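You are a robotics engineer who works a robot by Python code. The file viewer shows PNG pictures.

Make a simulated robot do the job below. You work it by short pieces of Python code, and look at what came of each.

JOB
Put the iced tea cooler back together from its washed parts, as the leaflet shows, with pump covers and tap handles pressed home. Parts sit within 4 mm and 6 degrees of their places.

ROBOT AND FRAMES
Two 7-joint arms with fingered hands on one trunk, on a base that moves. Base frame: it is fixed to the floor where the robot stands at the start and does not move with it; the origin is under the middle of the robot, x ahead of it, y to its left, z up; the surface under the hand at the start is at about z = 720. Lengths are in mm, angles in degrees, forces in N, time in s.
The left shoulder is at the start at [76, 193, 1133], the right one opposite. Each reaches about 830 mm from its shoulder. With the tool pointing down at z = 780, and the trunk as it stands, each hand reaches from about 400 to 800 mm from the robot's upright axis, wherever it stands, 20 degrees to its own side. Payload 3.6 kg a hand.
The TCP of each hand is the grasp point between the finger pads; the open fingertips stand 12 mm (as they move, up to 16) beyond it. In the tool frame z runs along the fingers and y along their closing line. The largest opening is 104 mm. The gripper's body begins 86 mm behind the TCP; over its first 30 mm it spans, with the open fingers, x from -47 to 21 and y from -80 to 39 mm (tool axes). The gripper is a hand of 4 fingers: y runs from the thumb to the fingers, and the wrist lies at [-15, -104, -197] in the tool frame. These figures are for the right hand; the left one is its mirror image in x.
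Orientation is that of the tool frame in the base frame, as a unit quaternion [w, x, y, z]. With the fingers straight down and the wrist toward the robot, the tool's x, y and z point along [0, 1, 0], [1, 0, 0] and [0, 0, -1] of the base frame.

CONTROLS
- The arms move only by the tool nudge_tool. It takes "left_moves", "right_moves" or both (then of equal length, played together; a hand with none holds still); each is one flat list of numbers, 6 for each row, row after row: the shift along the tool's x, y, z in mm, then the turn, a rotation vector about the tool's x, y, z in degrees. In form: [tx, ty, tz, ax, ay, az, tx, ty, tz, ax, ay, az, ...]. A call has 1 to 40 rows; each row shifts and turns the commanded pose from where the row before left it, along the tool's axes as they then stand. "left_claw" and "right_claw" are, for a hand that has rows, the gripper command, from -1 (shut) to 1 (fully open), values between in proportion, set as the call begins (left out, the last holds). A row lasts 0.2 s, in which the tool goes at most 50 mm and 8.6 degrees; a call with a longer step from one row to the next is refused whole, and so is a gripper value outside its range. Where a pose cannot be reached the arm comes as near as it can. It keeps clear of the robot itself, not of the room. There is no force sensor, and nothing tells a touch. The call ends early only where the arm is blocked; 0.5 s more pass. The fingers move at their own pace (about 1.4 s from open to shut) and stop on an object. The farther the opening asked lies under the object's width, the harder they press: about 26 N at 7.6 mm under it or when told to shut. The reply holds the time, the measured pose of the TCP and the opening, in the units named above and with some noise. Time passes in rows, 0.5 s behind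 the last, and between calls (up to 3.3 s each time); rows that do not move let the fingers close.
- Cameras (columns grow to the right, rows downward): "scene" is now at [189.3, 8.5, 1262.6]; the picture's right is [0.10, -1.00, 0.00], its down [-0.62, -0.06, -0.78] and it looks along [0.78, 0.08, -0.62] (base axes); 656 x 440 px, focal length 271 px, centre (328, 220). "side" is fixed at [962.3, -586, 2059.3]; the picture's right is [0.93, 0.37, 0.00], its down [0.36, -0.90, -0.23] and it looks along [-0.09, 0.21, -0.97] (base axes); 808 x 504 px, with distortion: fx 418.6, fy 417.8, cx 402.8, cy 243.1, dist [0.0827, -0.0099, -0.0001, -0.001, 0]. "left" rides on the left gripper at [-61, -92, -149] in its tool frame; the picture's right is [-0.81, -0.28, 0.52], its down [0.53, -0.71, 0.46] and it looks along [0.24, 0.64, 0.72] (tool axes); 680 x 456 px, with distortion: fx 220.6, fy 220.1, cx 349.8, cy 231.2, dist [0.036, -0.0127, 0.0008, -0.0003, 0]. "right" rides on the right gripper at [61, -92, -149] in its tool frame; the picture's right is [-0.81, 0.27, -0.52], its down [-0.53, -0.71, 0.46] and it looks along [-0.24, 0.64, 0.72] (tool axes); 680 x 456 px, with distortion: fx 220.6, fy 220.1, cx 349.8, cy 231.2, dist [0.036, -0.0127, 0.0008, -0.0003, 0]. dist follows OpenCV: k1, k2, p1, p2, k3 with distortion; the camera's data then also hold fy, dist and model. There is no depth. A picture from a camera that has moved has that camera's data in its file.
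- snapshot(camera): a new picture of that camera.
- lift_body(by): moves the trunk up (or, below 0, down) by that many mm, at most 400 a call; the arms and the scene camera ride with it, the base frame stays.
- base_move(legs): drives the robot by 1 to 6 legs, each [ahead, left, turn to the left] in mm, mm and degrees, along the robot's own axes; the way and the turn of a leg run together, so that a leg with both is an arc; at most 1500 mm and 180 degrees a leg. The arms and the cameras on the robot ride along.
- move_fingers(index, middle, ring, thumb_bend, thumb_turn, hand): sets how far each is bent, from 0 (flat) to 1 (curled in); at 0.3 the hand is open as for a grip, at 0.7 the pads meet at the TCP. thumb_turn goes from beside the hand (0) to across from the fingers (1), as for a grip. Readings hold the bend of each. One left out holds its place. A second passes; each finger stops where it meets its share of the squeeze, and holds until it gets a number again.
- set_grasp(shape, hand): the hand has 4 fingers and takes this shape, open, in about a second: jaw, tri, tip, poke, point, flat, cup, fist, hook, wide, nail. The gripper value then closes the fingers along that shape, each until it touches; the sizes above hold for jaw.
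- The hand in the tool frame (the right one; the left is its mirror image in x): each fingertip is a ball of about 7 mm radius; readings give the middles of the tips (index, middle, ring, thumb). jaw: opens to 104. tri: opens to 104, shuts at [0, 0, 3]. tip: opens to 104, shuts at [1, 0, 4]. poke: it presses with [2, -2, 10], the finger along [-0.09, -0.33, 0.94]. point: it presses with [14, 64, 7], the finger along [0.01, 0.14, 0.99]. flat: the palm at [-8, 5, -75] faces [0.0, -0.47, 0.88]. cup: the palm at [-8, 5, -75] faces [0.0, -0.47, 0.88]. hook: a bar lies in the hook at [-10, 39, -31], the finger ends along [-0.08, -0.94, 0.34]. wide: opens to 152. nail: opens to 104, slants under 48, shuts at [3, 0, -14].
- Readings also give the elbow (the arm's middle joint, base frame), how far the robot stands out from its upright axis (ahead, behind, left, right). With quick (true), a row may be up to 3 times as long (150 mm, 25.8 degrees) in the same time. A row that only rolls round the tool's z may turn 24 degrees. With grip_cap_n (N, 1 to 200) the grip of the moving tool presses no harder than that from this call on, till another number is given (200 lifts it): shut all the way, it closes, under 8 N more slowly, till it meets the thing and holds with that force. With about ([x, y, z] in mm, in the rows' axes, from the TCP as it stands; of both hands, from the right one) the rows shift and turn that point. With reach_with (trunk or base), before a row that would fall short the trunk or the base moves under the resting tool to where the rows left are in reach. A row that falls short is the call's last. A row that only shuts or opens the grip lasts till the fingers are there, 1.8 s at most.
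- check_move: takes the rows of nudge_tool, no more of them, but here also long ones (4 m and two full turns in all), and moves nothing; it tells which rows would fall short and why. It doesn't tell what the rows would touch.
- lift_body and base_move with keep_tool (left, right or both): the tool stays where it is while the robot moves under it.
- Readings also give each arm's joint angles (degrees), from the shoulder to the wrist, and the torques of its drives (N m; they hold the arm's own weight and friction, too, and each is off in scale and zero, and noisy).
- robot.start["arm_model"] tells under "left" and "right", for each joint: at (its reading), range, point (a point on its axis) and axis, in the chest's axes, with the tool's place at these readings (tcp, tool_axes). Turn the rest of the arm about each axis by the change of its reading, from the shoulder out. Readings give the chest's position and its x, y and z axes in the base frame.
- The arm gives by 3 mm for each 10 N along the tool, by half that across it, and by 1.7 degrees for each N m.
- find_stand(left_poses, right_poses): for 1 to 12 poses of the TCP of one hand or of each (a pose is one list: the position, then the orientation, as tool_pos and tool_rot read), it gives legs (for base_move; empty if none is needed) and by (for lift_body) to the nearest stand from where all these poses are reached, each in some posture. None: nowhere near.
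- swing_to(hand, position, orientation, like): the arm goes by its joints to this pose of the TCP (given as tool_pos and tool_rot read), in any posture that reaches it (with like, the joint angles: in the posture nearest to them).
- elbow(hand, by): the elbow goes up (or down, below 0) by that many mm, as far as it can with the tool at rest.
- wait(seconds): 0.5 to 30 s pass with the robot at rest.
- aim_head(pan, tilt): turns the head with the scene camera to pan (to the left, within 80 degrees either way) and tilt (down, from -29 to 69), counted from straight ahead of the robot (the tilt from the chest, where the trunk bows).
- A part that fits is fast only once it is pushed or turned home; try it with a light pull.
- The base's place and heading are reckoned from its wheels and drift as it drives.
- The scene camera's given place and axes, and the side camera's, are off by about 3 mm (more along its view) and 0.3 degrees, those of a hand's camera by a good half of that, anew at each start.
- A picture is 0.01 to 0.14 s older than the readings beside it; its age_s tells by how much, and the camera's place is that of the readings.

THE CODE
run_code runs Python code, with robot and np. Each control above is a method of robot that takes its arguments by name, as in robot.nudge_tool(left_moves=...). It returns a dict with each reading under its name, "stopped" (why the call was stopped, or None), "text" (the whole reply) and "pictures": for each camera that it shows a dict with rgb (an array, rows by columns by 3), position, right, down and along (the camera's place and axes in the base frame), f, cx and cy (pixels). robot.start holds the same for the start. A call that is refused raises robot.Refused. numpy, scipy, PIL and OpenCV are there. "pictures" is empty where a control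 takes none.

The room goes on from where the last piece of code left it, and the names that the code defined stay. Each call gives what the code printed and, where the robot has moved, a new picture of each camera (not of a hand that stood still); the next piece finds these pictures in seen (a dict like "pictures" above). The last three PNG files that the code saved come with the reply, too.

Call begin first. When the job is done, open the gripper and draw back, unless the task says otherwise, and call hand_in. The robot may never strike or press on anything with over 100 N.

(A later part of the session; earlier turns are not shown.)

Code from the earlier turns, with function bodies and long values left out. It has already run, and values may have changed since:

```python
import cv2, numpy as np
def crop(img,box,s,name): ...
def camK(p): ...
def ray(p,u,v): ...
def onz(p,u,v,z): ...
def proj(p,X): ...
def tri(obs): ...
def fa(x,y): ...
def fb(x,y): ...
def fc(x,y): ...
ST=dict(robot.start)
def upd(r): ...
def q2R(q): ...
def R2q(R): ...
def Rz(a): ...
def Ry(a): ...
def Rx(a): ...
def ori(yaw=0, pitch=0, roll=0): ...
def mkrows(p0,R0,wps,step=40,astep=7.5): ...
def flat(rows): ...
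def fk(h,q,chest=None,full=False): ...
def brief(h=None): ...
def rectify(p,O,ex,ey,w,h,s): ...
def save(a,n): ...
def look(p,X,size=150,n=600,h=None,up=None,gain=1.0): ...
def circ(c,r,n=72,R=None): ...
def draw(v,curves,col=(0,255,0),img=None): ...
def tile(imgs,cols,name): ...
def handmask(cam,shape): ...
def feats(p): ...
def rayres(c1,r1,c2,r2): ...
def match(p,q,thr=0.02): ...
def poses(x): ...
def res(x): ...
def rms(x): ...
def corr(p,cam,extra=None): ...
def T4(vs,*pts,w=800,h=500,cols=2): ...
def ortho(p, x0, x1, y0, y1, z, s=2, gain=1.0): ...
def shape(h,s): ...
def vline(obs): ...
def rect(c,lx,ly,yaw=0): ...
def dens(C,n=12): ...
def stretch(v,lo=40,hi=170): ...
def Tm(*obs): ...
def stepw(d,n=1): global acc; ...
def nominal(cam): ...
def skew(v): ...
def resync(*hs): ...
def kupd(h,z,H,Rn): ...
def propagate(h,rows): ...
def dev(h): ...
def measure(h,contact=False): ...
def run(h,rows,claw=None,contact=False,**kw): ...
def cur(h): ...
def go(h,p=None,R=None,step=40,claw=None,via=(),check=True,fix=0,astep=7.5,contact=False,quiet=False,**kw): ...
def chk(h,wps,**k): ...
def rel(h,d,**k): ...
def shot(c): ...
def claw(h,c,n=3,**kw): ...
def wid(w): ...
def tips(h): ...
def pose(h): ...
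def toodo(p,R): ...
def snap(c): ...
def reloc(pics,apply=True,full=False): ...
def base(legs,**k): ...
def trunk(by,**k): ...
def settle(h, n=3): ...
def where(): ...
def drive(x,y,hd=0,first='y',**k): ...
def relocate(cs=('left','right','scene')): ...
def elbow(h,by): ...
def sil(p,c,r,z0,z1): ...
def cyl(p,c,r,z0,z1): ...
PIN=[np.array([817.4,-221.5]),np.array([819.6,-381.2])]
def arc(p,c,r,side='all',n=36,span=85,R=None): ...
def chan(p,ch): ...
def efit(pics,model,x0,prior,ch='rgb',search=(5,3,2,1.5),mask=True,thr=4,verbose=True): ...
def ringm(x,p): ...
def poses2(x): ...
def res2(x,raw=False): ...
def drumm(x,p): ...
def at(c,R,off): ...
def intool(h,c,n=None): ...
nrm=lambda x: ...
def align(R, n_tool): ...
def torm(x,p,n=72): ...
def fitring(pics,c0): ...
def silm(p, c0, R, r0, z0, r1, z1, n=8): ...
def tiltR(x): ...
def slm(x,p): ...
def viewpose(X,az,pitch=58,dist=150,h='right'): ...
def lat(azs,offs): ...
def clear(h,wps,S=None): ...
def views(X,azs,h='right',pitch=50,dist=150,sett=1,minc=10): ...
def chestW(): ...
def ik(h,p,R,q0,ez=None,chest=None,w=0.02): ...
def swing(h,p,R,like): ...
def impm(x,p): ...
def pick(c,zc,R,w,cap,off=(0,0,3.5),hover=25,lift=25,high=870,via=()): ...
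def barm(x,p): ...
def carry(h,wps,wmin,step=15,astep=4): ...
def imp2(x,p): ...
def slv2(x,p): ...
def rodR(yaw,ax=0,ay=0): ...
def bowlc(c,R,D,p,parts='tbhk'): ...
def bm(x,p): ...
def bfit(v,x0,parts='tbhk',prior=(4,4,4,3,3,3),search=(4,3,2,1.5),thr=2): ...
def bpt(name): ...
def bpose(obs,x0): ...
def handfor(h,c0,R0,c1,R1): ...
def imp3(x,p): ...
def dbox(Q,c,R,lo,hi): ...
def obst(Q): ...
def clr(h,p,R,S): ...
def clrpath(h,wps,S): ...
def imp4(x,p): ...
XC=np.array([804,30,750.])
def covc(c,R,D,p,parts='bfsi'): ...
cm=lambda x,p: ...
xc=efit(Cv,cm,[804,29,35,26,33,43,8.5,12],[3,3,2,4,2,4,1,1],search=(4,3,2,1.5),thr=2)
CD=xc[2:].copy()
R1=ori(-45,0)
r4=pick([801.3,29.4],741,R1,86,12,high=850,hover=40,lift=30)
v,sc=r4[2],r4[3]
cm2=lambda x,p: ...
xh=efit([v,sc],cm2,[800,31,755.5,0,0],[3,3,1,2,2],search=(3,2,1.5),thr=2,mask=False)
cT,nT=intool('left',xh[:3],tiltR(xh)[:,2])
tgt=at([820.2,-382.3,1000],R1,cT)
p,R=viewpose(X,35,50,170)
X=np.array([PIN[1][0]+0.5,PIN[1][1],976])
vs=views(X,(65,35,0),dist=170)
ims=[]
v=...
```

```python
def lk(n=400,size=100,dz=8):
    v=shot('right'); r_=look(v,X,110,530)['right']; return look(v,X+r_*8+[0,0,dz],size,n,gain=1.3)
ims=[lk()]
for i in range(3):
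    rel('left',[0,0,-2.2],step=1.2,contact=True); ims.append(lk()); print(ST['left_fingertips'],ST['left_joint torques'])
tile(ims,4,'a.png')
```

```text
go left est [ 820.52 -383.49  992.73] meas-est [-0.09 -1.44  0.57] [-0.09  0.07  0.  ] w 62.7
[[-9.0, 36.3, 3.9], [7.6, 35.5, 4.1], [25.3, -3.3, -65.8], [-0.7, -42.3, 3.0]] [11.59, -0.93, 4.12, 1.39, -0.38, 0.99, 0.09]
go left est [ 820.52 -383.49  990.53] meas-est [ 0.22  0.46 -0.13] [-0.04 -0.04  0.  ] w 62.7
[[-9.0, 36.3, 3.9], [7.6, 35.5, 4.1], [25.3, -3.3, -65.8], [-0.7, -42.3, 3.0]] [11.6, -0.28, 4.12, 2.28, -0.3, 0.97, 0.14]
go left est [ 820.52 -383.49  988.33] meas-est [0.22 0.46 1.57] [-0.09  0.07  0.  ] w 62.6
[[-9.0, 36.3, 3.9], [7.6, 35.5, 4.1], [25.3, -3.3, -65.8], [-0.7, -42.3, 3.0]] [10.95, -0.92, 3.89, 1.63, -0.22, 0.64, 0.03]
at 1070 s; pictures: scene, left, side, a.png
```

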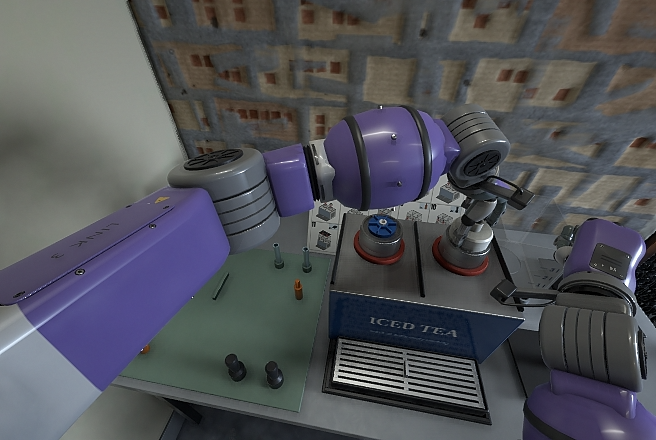

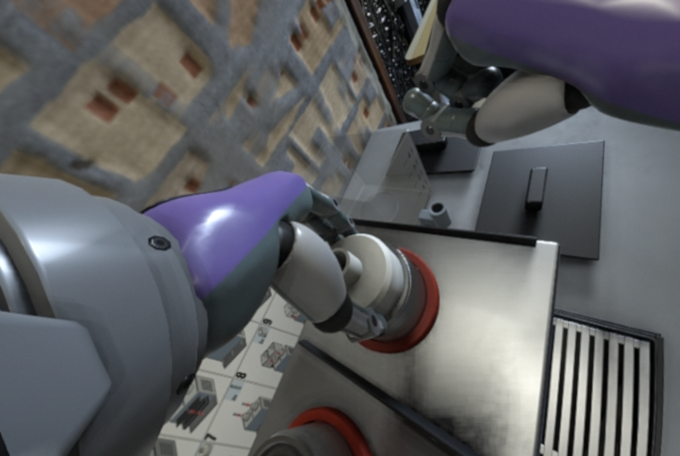

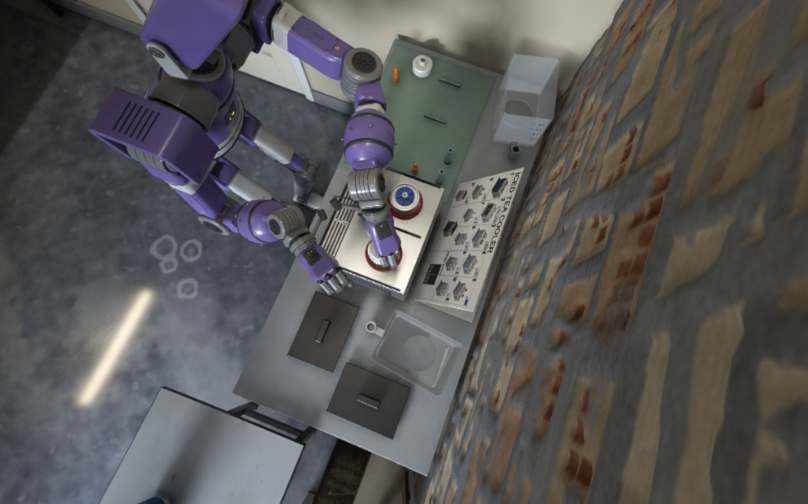

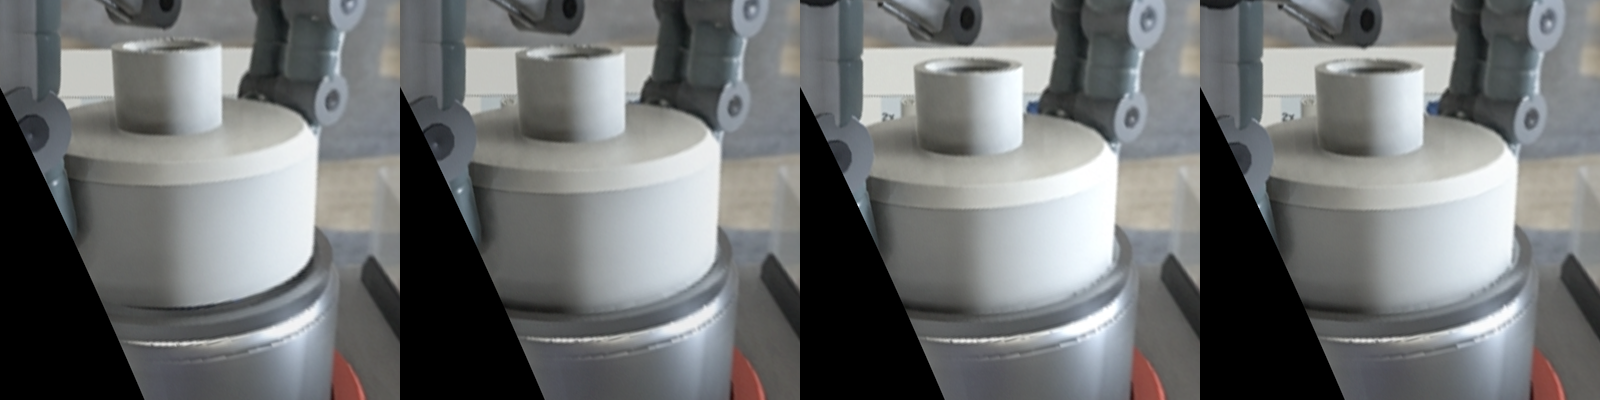

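```python
def force(h,t0):
    q=np.array(ST[h+'_joint angles']); P_,T_,pts,axs=fk(h,q,chestW(),True)
    J=np.cross(axs,(P_-pts)/1000.); dt=np.array(ST[h+'_joint torques'])-t0
    W=np.array([1,1,1,1,3,3,3.]); return -np.linalg.lstsq(J*W[:,None],dt*W,rcond=None)[0]
t0=np.array([11.6,-0.6,4.12,1.8,-0.34,0.98,0.1])
claw('left',-1,5,grip_cap_n=24,contact=True); ims=[lk()]; print(ST['left_fingertips'],force('left',t0))
for i in range(4):
    rel('left',[0,0,-2.2],step=1.2,contact=True); ims.append(lk()); print(ST['left_fingertips'],force('left',t0))
tile(ims,5,'a.png')
```

```text
[[-7.9, 35.3, 3.2], [9.2, 36.1, 3.7], [25.3, -3.3, -65.8], [-1.2, -41.7, 3.1]] [ 3.   -1.25  2.16]
go left est [ 820.52 -383.49  986.13] meas-est [ 1.31 -1.15  1.97] [-0.04 -0.04  0.  ] w 59.5
[[-7.9, 35.3, 3.2], [9.2, 36.1, 3.7], [25.3, -3.3, -65.8], [-1.2, -41.7, 3.1]] [ 3.06 -1.07  3.61]
go left est [ 820.52 -383.49  983.93] meas-est [ 0.51 -0.24  5.47] [-0.25 -0.13  0.26] w 56.5
[[-8.3, 34.0, 3.1], [9.2, 36.1, 3.7], [25.3, -3.3, -65.8], [0.0, -40.8, 3.5]] [2.99 0.55 5.67]
go left est [ 820.52 -383.49  981.73] meas-est [ 0.61 -0.24  7.37] [-0.23 -0.49  0.26] w 56.4
[[-8.3, 34.0, 3.1], [9.2, 36.1, 3.7], [25.3, -3.3, -65.8], [0.0, -40.8, 3.5]] [ 5.63 -3.63  6.11]
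go left est [ 820.52 -383.49  979.53] meas-est [ 0.51 -0.34  9.57] [-0.08 -0.55  0.36] w 56.5
[[-8.3, 34.0, 3.1], [9.2, 36.1, 3.7], [25.3, -3.3, -65.8], [0.0, -40.8, 3.5]] [ 3.6  -2.62  8.5 ]
at 1073 s; pictures: scene, left, side, a.png
```

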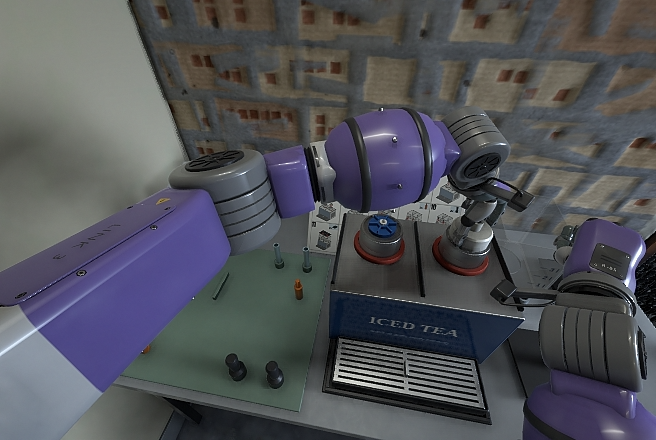

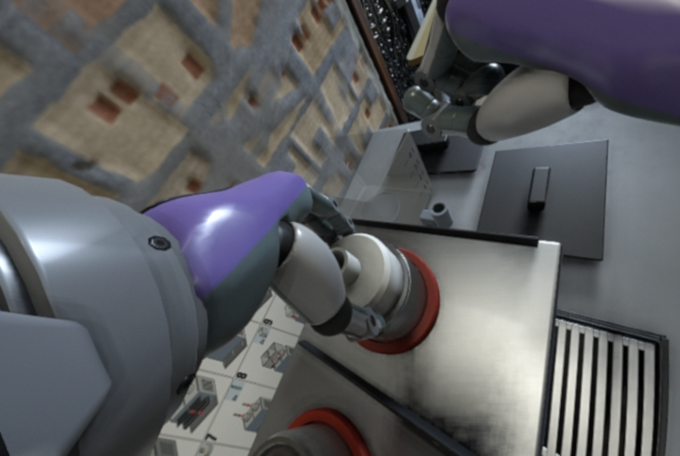

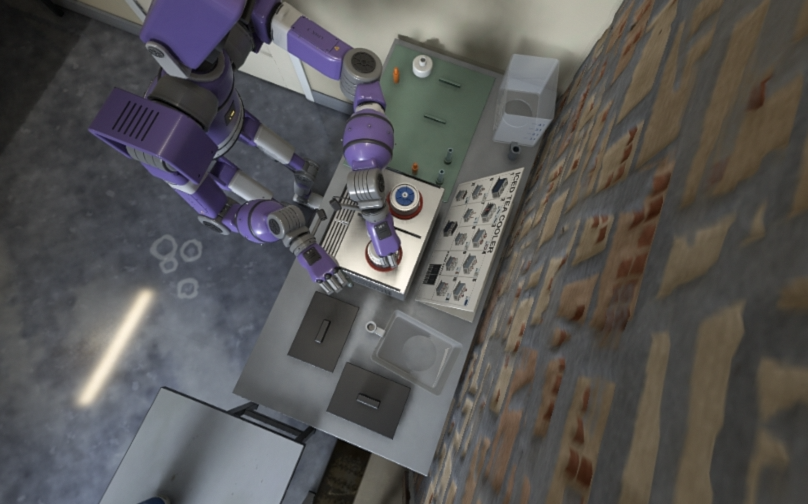

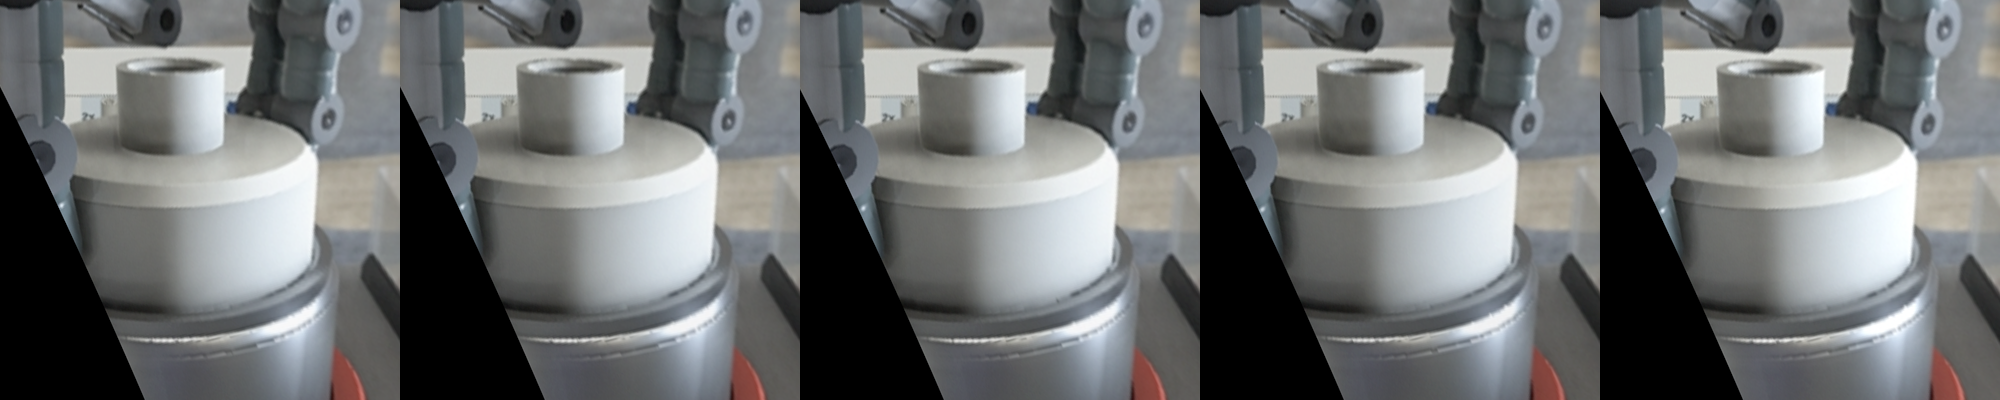

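```python
print(ST['left_joint torques'],t0,ST['left_joint angles'],ST['chest position'])
q=np.array(ST['left_joint angles']); P_,T_,pts,axs=fk('left',q,chestW(),True); print(P_,np.cross(axs,(P_-pts)/1000.))
for i in range(3):
    upd(robot.wait(seconds=0.5)); print(ST['left_joint torques'],force('left',t0),dev('left')[0])
```

```text
[6.62, -0.54, 0.67, 0.96, 0.38, -0.64, -0.06] [11.6  -0.6   4.12  1.8  -0.34  0.98  0.1 ] [103.8, -1.2, -79.1, 70.5, 59.4, -63.0, 27.9] [304.1, -197.5, 1217.0]
[ 821.48 -384.48  987.79] [[ 0.22  0.    0.5 ]
 [ 0.37  0.53 -0.07]
 [ 0.07 -0.13  0.36]
 [-0.3  -0.22  0.1 ]
 [-0.19 -0.08 -0.03]
 [ 0.05 -0.19  0.1 ]
 [-0.02 -0.03  0.01]]
[6.84, -0.8, 0.54, 0.92, 0.35, -0.68, -0.07] [ 3.7  -2.69  8.33] [ 0.61 -0.34  9.47]
[7.01, -0.51, 0.76, 0.85, 0.34, -0.57, -0.07] [ 3.36 -2.61  8.01] [ 0.51 -0.34  9.57]
[7.28, -0.4, 0.81, 0.63, 0.37, -0.53, -0.04] [ 3.29 -2.69  7.69] [ 0.61 -0.34  9.57]
at 1075 s; pictures: scene, side
```

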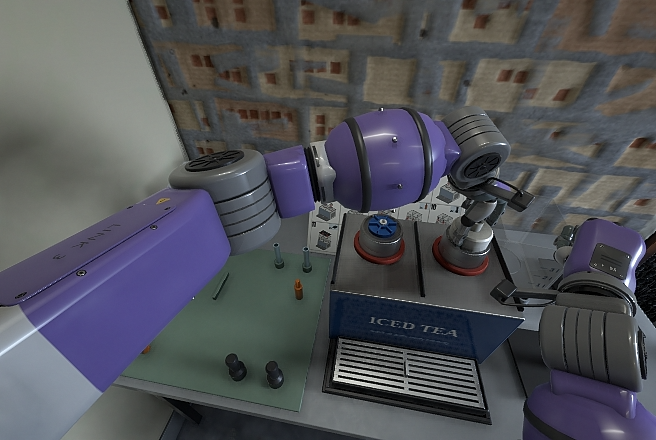

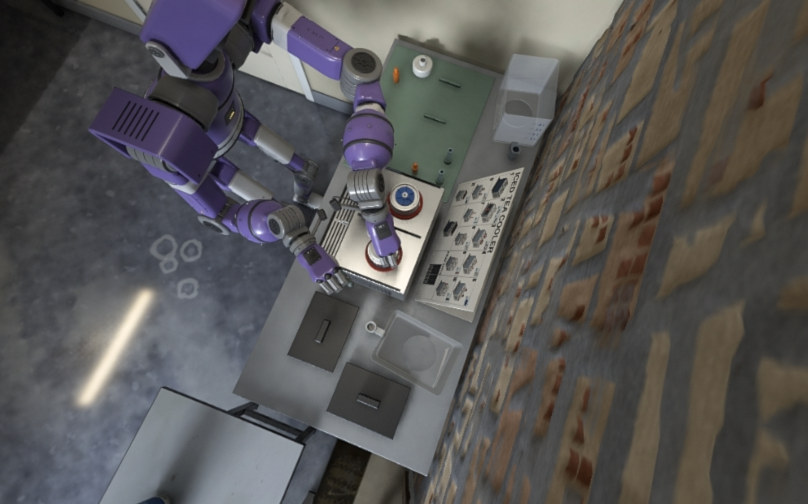

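```python
ims=[lk()]
for i in range(4):
    rel('left',[0,0,-4],step=2,contact=True,check=False); ims.append(lk()); F=force('left',t0); print(ST['left_fingertips'],F)
    if np.linalg.norm(F)>26: break
tile(ims,5,'a.png')
```

```text
go left est [ 820.52 -383.49  975.53] meas-est [ 0.51 -0.14 12.47] [-0.14 -0.7   0.36] w 56.4
[[-8.3, 34.0, 3.1], [8.6, 35.4, 3.6], [25.3, -3.3, -65.8], [0.5, -41.4, 2.6]] [ 5.88 -3.59 11.59]
go left est [ 820.52 -383.49  971.53] meas-est [ 0.41 -0.34 15.97] [-0.14 -0.7   0.36] w 55.9
[[-8.3, 34.0, 3.1], [8.6, 35.4, 3.6], [25.3, -3.3, -65.8], [0.5, -41.4, 2.6]] [ 6.88 -2.81 15.59]
go left est [ 820.52 -383.49  967.53] meas-est [-0.59 -1.24 18.97] [-0.29 -0.64  0.11] w 56.2
[[-7.8, 34.2, 3.7], [8.6, 35.4, 3.6], [25.3, -3.3, -65.8], [1.0, -41.8, 2.9]] [ 5.93 -2.77 19.95]
go left est [ 820.52 -383.49  963.53] meas-est [ 1.91 -0.95 21.17] [-0.46 -0.83  0.11] w 56.3
[[-7.8, 34.2, 3.7], [9.2, 33.7, 3.3], [25.3, -3.3, -65.8], [1.0, -41.8, 2.9]] [ 9.17 -7.05 20.14]
at 1077 s; pictures: scene, left, side, a.png
```

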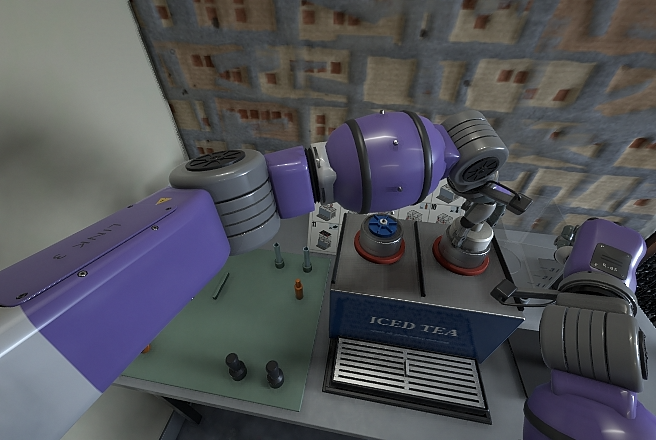

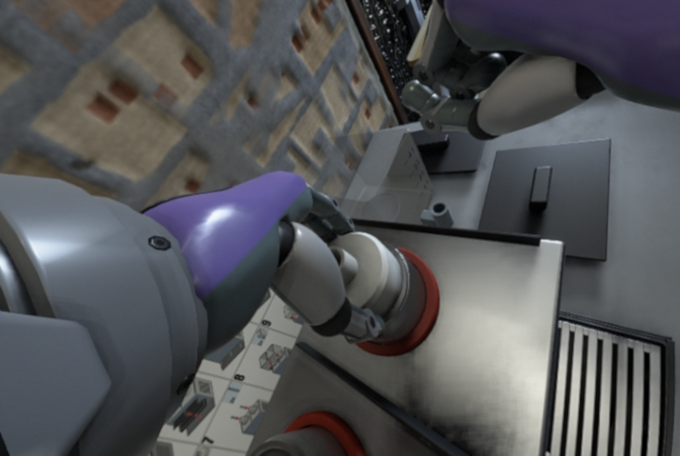

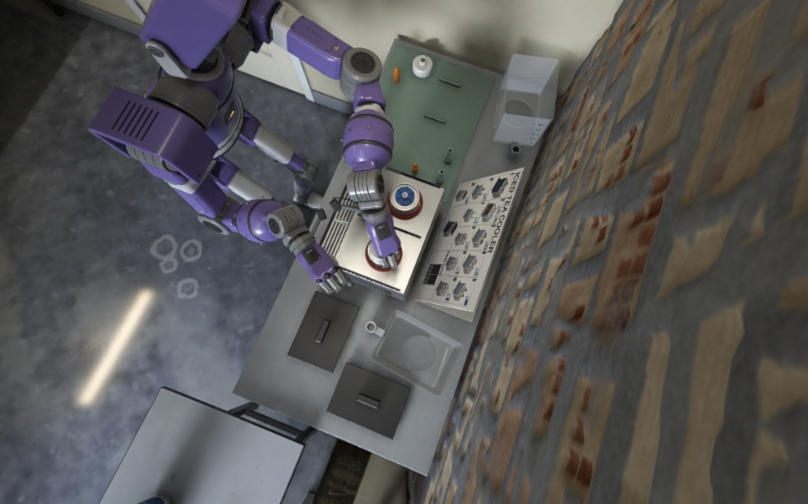

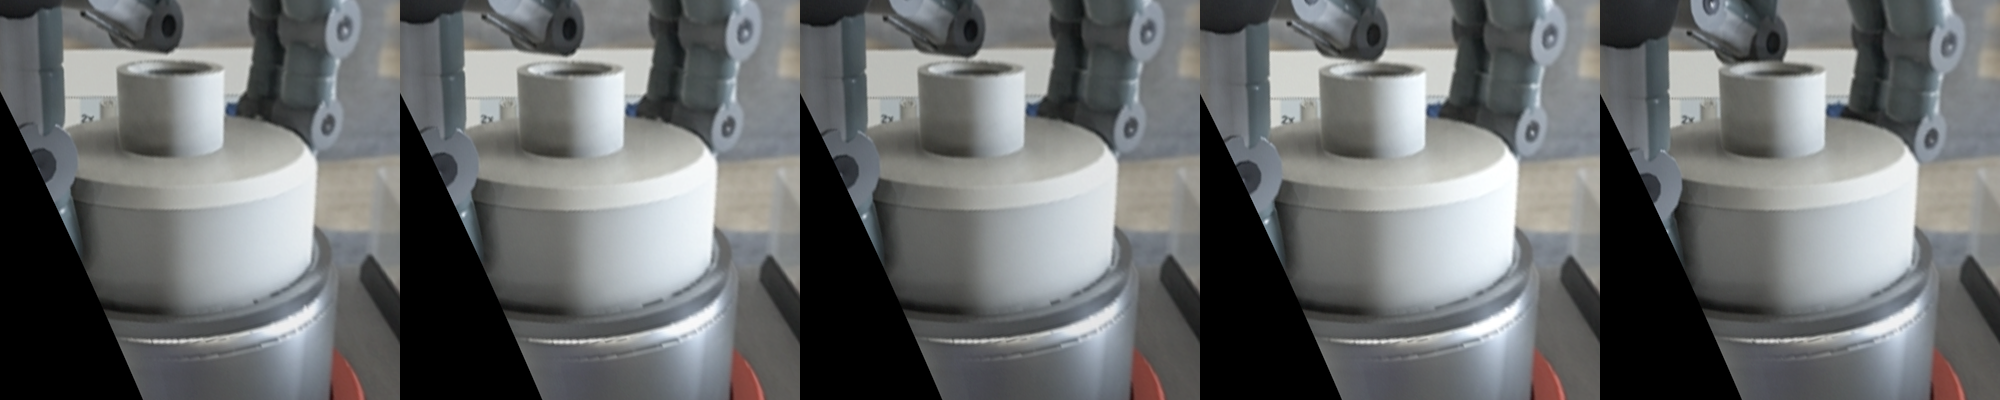

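```python
rel('left',[0,0,20],step=4,contact=True,check=False); ims=[lk()]; print(force('left',t0))
for i in range(3):
    rel('left',[0,0,2],step=1,contact=True,check=False); ims.append(lk()); F=force('left',t0); print(ST['left_fingertips'],F)
tile(ims,4,'a.png')
```

```text
go left est [ 820.52 -383.49  983.53] meas-est [1.02 0.46 2.87] [-0.14 -0.7   0.11] w 56.6
[ 5.2  -4.2   0.52]
go left est [ 820.52 -383.49  985.53] meas-est [0.92 0.56 0.97] [-0.04 -0.66  0.11] w 56.6
[[-7.9, 35.5, 4.3], [8.5, 35.0, 2.8], [25.3, -3.3, -65.8], [1.0, -41.8, 2.9]] [ 5.13 -4.25 -0.53]
go left est [ 820.52 -383.49  987.53] meas-est [ 0.72  0.76 -0.83] [-0.04 -0.66  0.11] w 56.6
[[-7.9, 35.5, 4.3], [8.5, 35.0, 2.8], [25.3, -3.3, -65.8], [1.0, -41.3, 3.0]] [ 6.88 -6.07 -4.7 ]
go left est [ 820.52 -383.49  989.53] meas-est [ 0.72  0.16 -1.43] [-0.12 -0.44  0.11] w 55.9
[[-7.9, 35.5, 4.3], [8.5, 35.0, 2.8], [25.3, -3.3, -65.8], [1.0, -41.3, 3.0]] [ 4.18 -2.67 -4.95]
at 1081 s; pictures: scene, side, a.png
```

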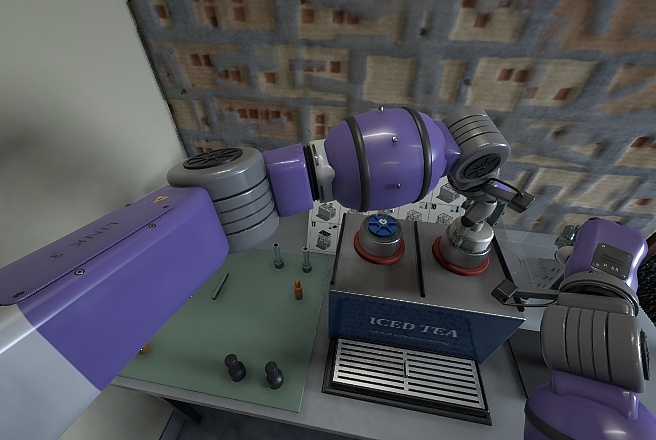

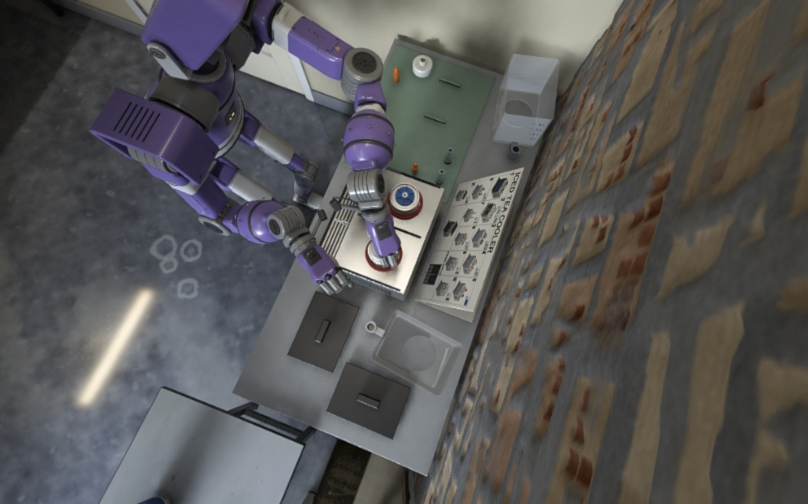

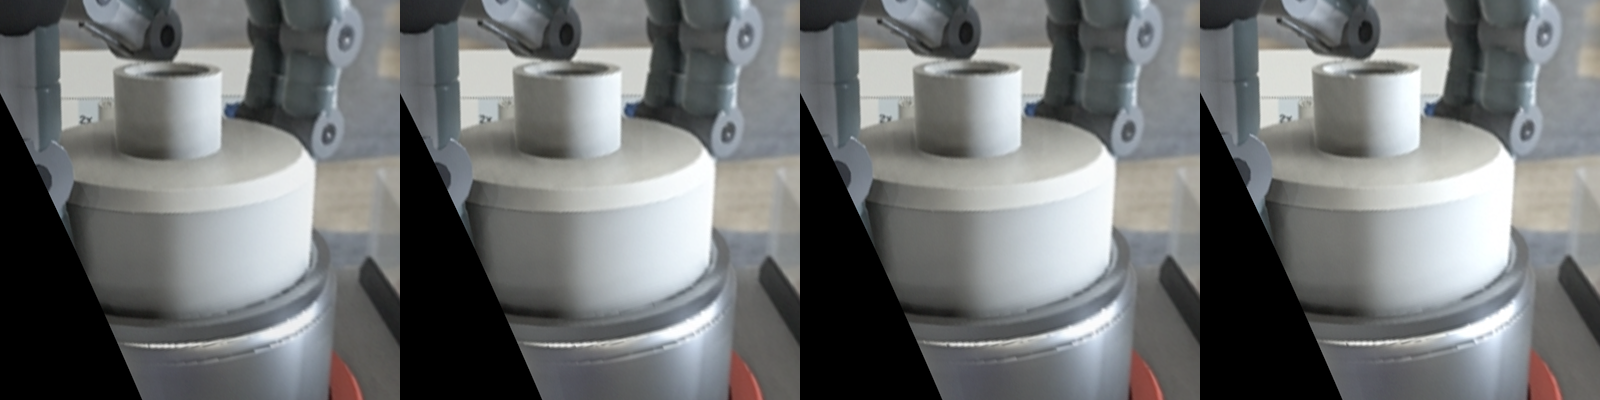

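```python
ims=[lk()]
rel('left',[0,0,2.5],step=1,contact=True,check=False); ims.append(lk()); F=force('left',t0); print(ST['left_fingertips'],F)
upd(robot.wait(seconds=0.5)); print(dev('left'),force('left',t0)); ims.append(lk())
tile(ims,3,'a.png')
```

```text
go left est [ 820.52 -383.49  992.03] meas-est [ 1.21 -0.35 -0.03] [-0.06 -0.29  0.  ] w 55.7
[[-9.0, 35.4, 4.0], [8.5, 35.0, 2.8], [25.3, -3.3, -65.8], [1.0, -41.3, 3.0]] [ 1.22 -1.24 -0.72]
(array([ 1.21,  0.05, -0.43]), array([ 0.05, -0.25,  0.  ])) [ 0.96 -0.62 -0.57]
at 1082 s; pictures: scene, left, side, a.png
```

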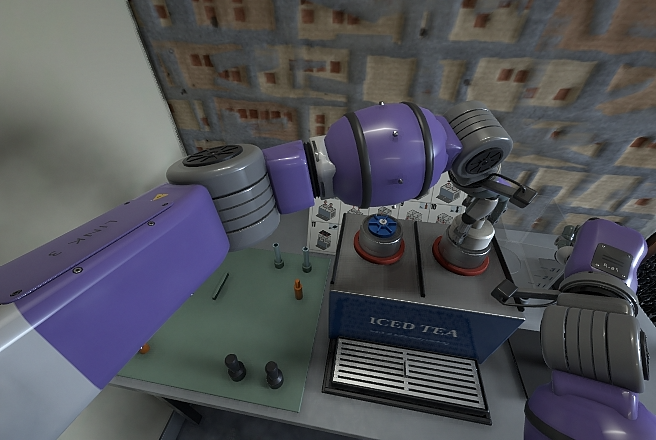

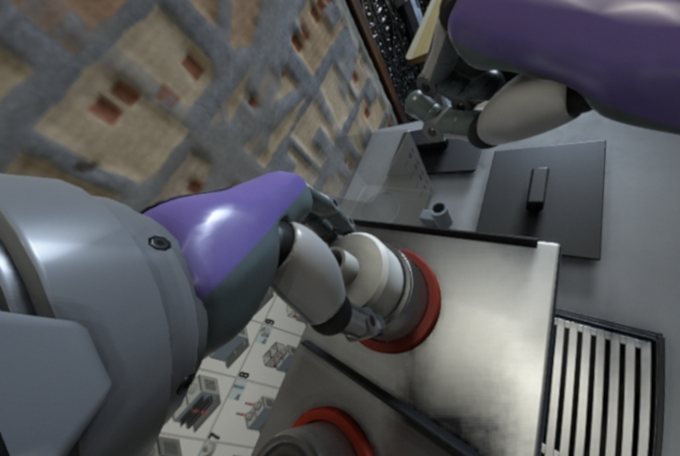

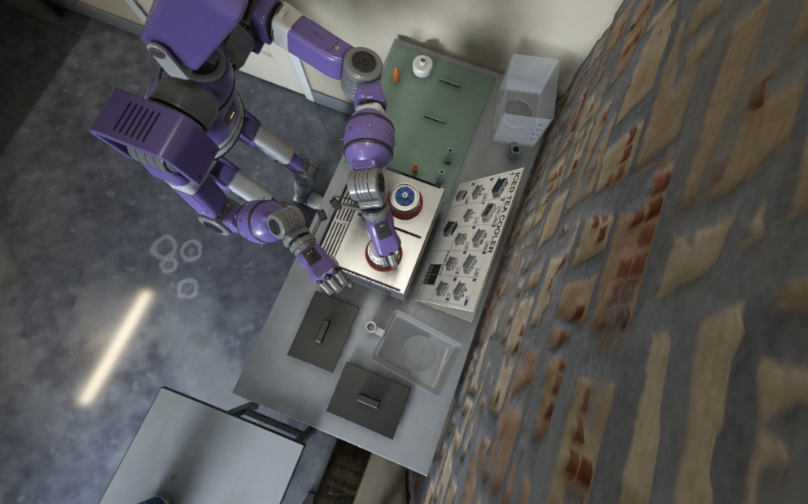

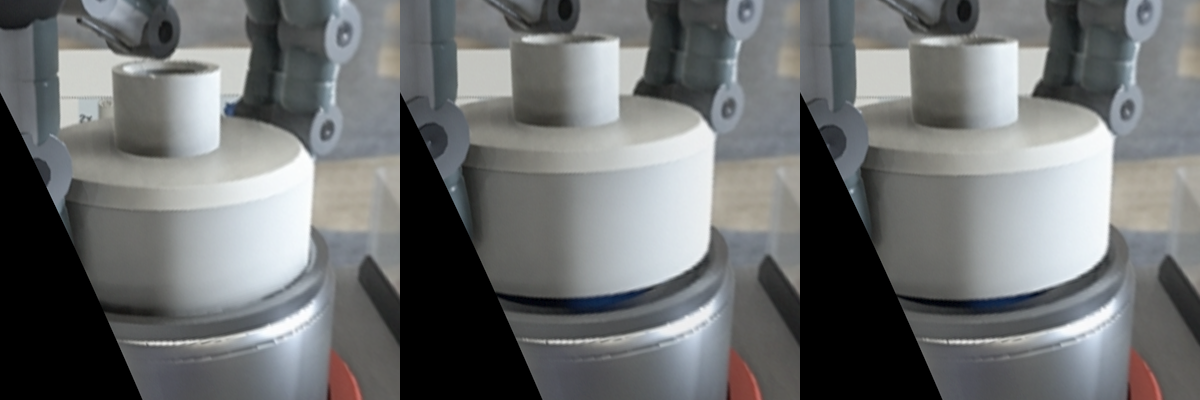

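```python
def toph(v,c=None):
    # height of the spigot's near top edge, relative to the drum rim, in the same picture
    def m1(x,p): return [arc(p,x[:3]+[0,0,CD[3]],CD[5],'near',n=14,span=70),arc(p,x[:3]+[0,0,CD[1]],CD[5],'near',n=14,span=60)]+silm(p,x[:3],np.eye(3),CD[5],CD[1]+2,CD[5],CD[3]-2)
    return efit([v],m1,c,[2,2,4],search=(6,3,2,1.5),thr=2,mask=False,verbose=False)
claw('left',-1,4,grip_cap_n=10,contact=True)
t0=np.mean([upd(robot.wait(seconds=0.5))['left_joint torques'] for i in range(3)],0)
c=toph(shot('right'),[820.3,-381.5,976]); print(c)
ims=[]
for i in range(10):
    rel('left',[0,0,-1],step=1,contact=True,check=False,quiet=True); v=shot('right'); c=toph(v,c); print(cur('left')[0][2].round(1),dev('left')[0],force('left',t0),c)
    if i%3==0: ims.append(lk())
tile(ims,4,'a.png')
```

```text
[ 817.44 -380.52  977.69]
991.0 [1.02 0.36 0.37] [ 0.11 -0.42 -0.77] [ 817.17 -380.54  977.74]
990.0 [0.52 0.56 0.97] [-0.21  0.77  0.67] [ 816.81 -380.56  977.54]
989.0 [ 0.91 -0.14  0.67] [-0.94  1.24  1.52] [ 816.37 -380.7   978.04]
988.0 [0.92 0.46 1.37] [ 1.14 -1.32  0.1 ] [ 816.41 -381.01  977.69]
987.0 [1.02 0.36 2.17] [-0.54  0.73  2.1 ] [ 817.04 -381.14  977.96]
986.0 [ 1.21 -1.45  0.77] [ 5.03 -3.31  0.95] [ 816.86 -381.1   976.79]
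985.0 [ 1.51 -1.65  1.57] [ 3.4  -1.28  2.67] [ 816.48 -381.29  976.47]
984.0 [ 1.51 -1.75  2.37] [ 3.96 -1.35  2.66] [ 817.   -381.41  976.4 ]
983.0 [ 0.51 -1.44  1.47] [ 3.56 -1.06  4.2 ] [ 816.94 -381.49  976.24]
982.0 [ 0.51 -1.54  2.17] [ 4.94 -1.88  4.82] [ 817.36 -381.56  976.2 ]
at 1089 s; pictures: scene, left, side, a.png
```

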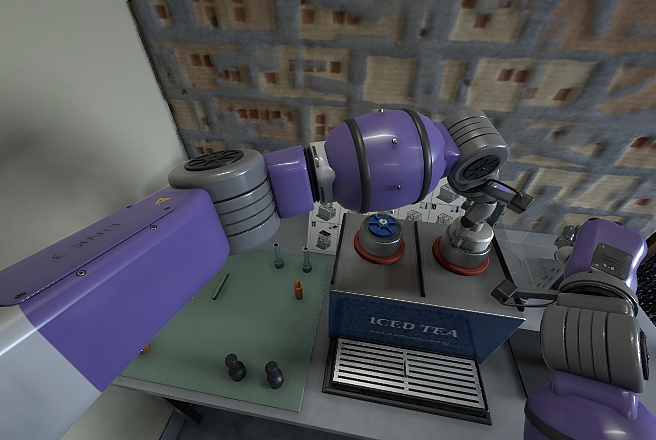

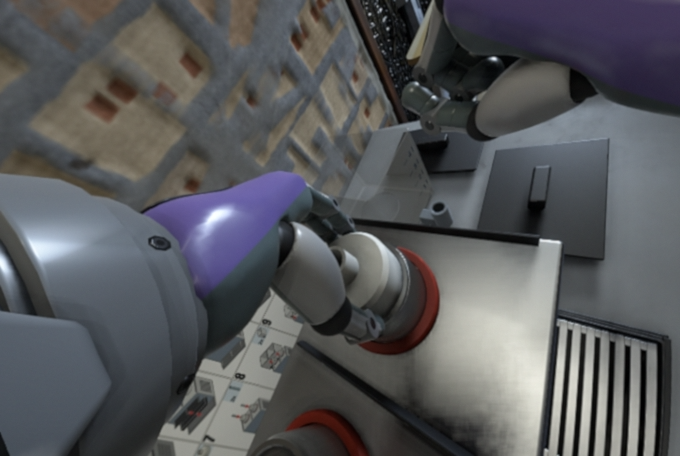

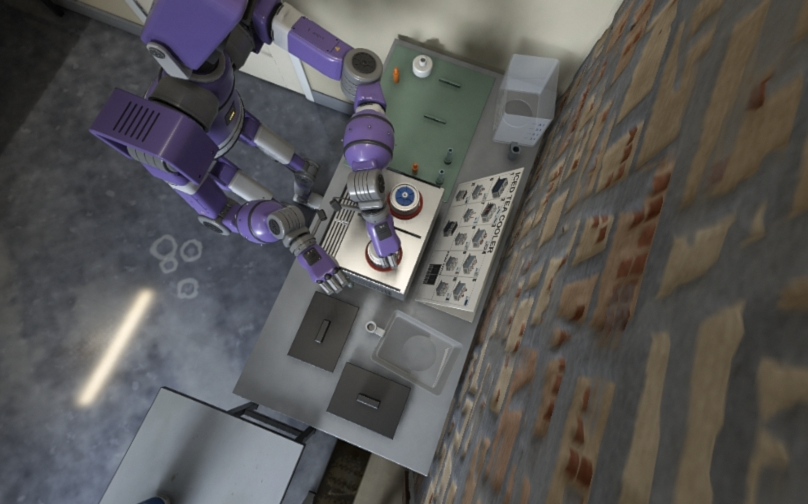

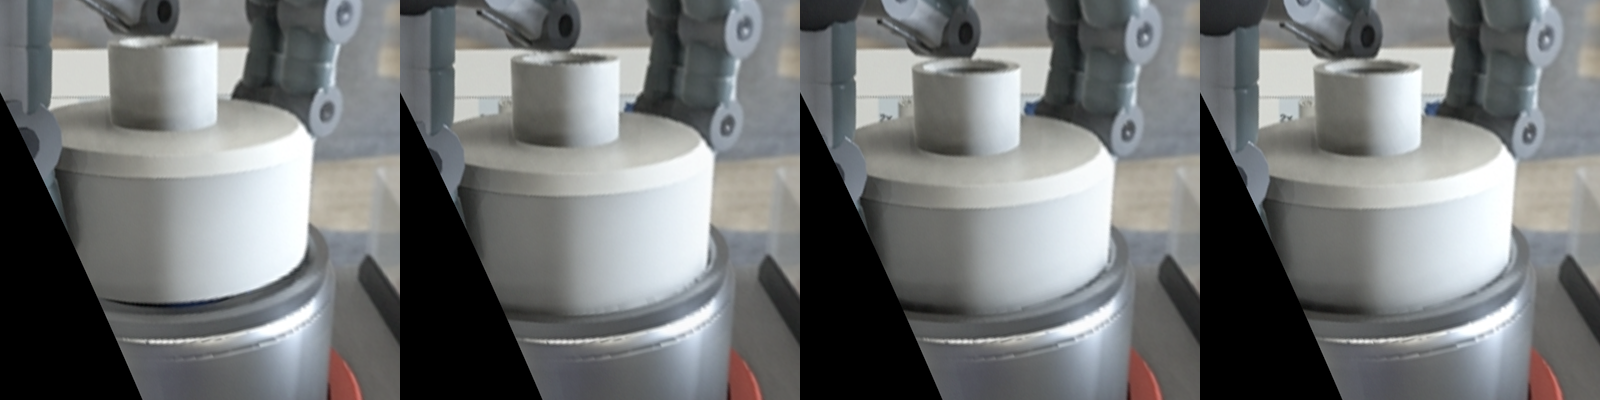

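```python
rel('left',[0,0,3],step=1,contact=True,check=False,quiet=True)
claw('left',wid(84),5,contact=True); ims=[lk()]
rel('left',[0,0,35],step=8); claw('left',wid(40),4); settle('left',1)
print(ST['left_fingertips'])
def press(h,c,ztop,R,Fmax=28,step=4,maxd=45,off=(0,0,10.5),hover=6):
    g=at([c[0],c[1],ztop],R,off)
    go(h,g+[0,0,hover],R,step=6,quiet=True)
    t0=np.mean([upd(robot.wait(seconds=0.5))[h+'_joint torques'] for i in range(2)],0)
    go(h,g,R,step=3,contact=True,quiet=True,check=False); d=0
    while d<maxd:
        rel(h,[0,0,-step],step=2,contact=True,check=False,quiet=True); d+=step; F=force(h,t0)
        print(d,dev(h)[0],F,[ST[h+'_fingertips'][i] for i in(0,1,3)])
        if F[2]>Fmax or np.linalg.norm(F)>Fmax*1.4: break
    im=shot('right' if h=='left' else 'left')
    rel(h,[0,0,d],step=5,contact=True,check=False,quiet=True); rel(h,[0,0,hover+4],step=5,quiet=True)
    return im
C2=np.array([820.6,-383.0])
v=press('left',C2,998,R1,Fmax=26)
ims+=[look(v,X+[0,-8,8],100,400,gain=1.3),lk()]
tile(ims,3,'a.png')
```

```text
go left est [ 820.65 -383.97 1020.47] meas-est [ 0.09 -0.36  0.33] [ 0.08 -0.08  0.  ] w 84.0
[[-8.6, 26.9, 3.7], [9.4, 27.5, 3.7], [24.7, -6.9, -54.8], [0.3, -26.6, 3.4]]
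4 [-0.56 -0.83  6.8 ] [ 1.5  -1.33  8.82] [[-9.0, 27.2, 4.2], [9.1, 27.0, 2.0], [1.9, -28.2, 3.7]]
8 [-0.26 -0.63 11.  ] [ 2.87 -2.8  12.64] [[-9.0, 27.2, 4.2], [7.7, 26.8, 4.1], [-0.1, -28.1, 3.8]]
12 [-0.36 -0.73 15.  ] [ 3.69 -3.48 16.86] [[-9.0, 27.2, 4.2], [9.4, 26.6, 4.5], [-0.1, -28.1, 3.8]]
16 [-0.96 -0.82 18.8 ] [ 6.05 -5.6  21.13] [[-9.0, 27.2, 4.2], [9.4, 26.6, 4.5], [1.2, -26.7, 2.9]]
20 [-0.46 -0.83 22.6 ] [10.34 -6.49 23.12] [[-9.0, 27.2, 4.2], [9.4, 26.6, 4.5], [-0.1, -27.8, 3.5]]
24 [-0.07 -1.13 25.8 ] [ 4.78 -4.47 27.79] [[-9.1, 28.3, 4.4], [8.6, 22.8, 3.0], [1.8, -26.9, 2.4]]
at 1106 s; pictures: scene, left, side, a.png
```

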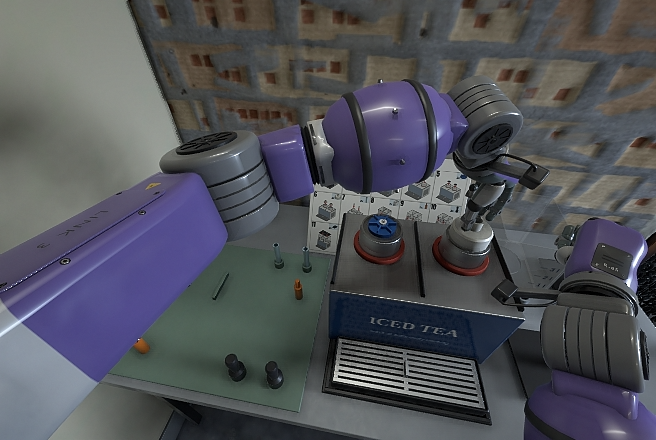

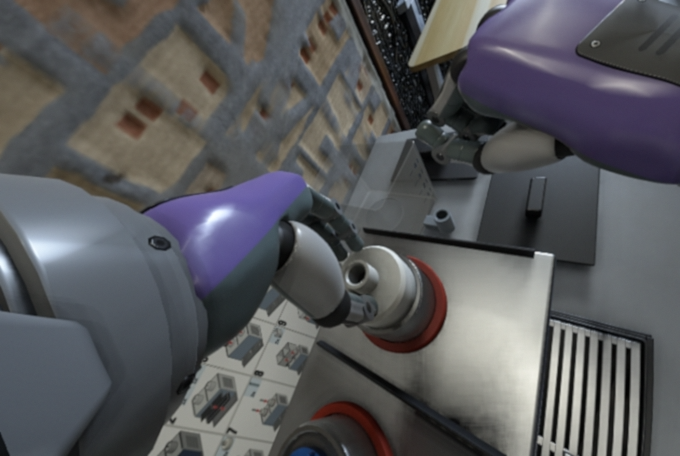

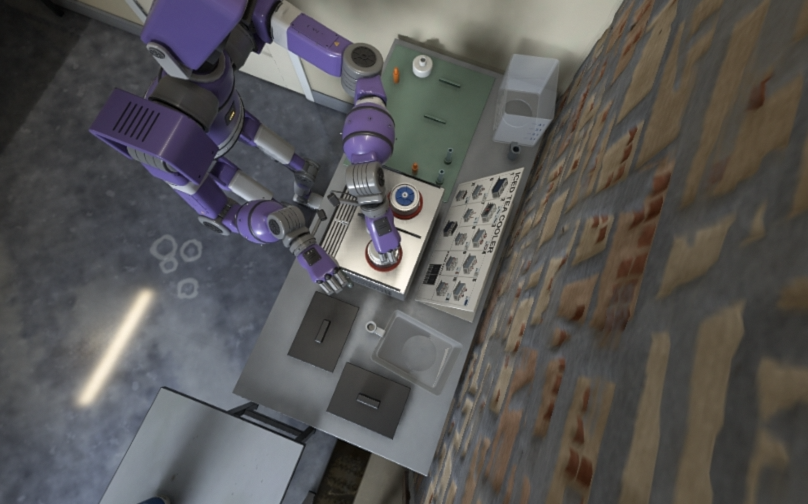

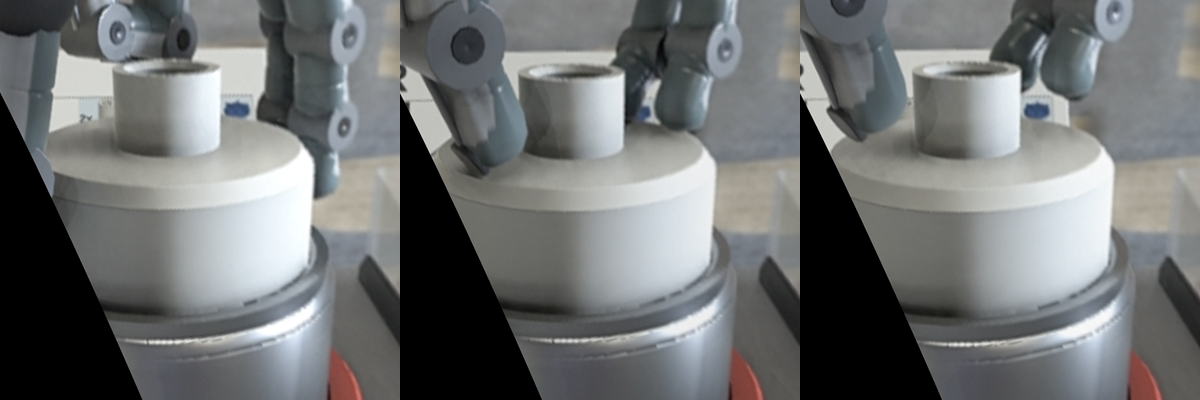

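```python
def pulltest(h,g,R,w,cap=2,n=4,dz=2,view=None):
    claw(h,wid(w),4); go(h,g,R,step=7,contact=True,quiet=True)
    t0=np.mean([upd(robot.wait(seconds=0.5))[h+'_joint torques'] for i in range(2)],0)
    claw(h,-1,8,grip_cap_n=cap,contact=True); print(ST[h+'_gripper_width'],[ST[h+'_fingertips'][i] for i in(0,1,3)],force(h,t0))
    ims=[view()]
    for i in range(n):
        rel(h,[0,0,dz],step=1,contact=True,check=False,quiet=True); ims.append(view()); print(dev(h)[0],force(h,t0),ST[h+'_gripper_width'])
    return ims
ims=pulltest('left',np.array([821.3,-384.3,989.]),R1,82,view=lk)
tile(ims,5,'a.png')
```

```text
64.0 [[-8.7, 37.5, 4.2], [8.9, 38.5, 4.3], [0.8, -43.0, 3.5]] [-0.96  1.25  0.15]
[-0.16  0.47 -1.2 ] [-2.05  1.32 -1.52] 64.0
[ 0.63 -0.43 -0.3 ] [-1.91  1.8  -1.83] 64.0
[ 0.23 -1.63  0.9 ] [-1.6   1.97 -1.15] 65.8
[-0.27 -0.73  0.8 ] [-2.59  2.03 -1.52] 65.3
at 1116 s; pictures: scene, left, side, a.png
```

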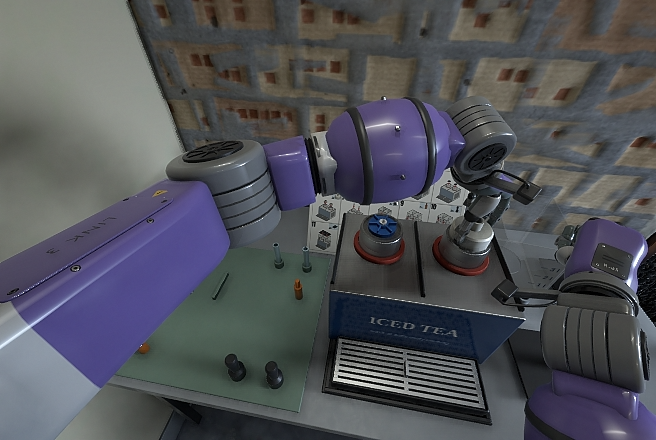

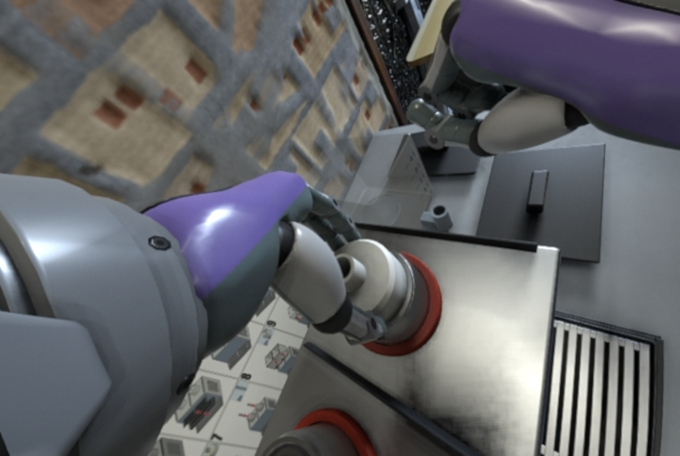

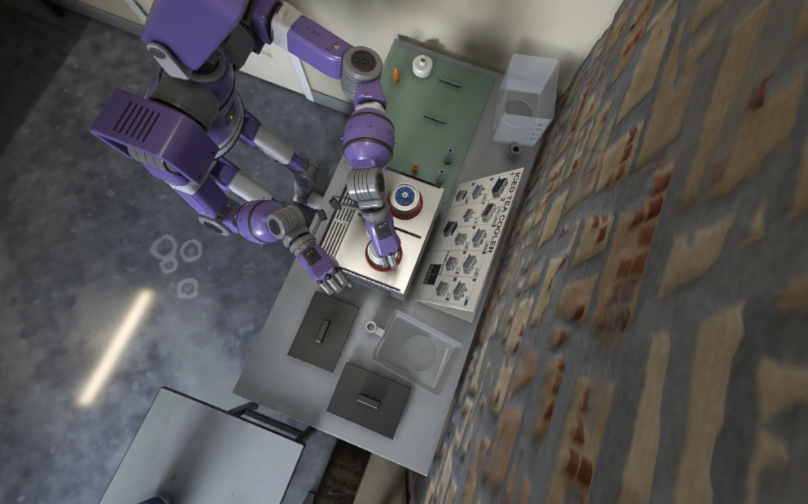

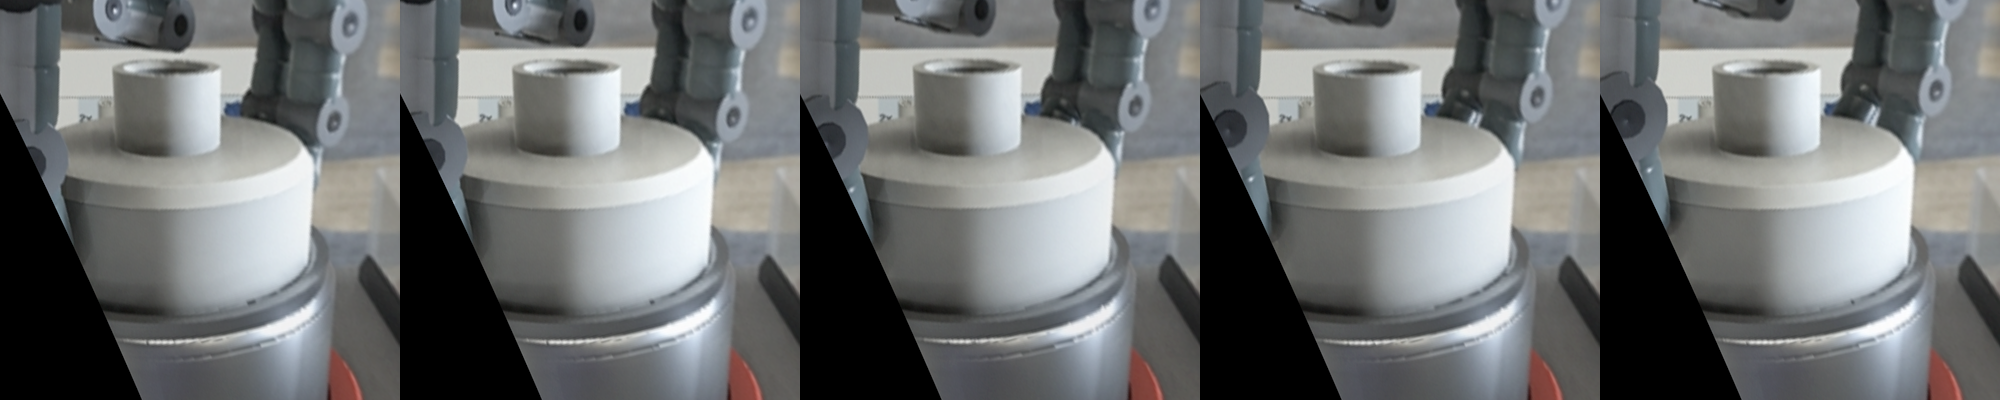

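```python
ims=pulltest('left',np.array([821.0,-384.0,988.]),R1,82,cap=4,view=lk)
tile(ims,5,'a.png')
```

```text
66.6 [[-9.3, 36.2, 3.6], [9.3, 37.0, 3.9], [-0.2, -43.9, 3.1]] [ 0.5   0.61 -0.26]
[ 0.34 -0.03 -2.  ] [-1.29  1.72 -1.46] 66.8
[ 1.33 -0.24 -2.5 ] [-1.05  1.81 -3.35] 65.8
[-0.77 -0.93 -3.5 ] [ 1.15  0.83 -4.04] 65.8
[ 0.74  0.37 -0.4 ] [-0.48  1.7  -3.56] 65.7
at 1125 s; pictures: scene, side, a.png
```

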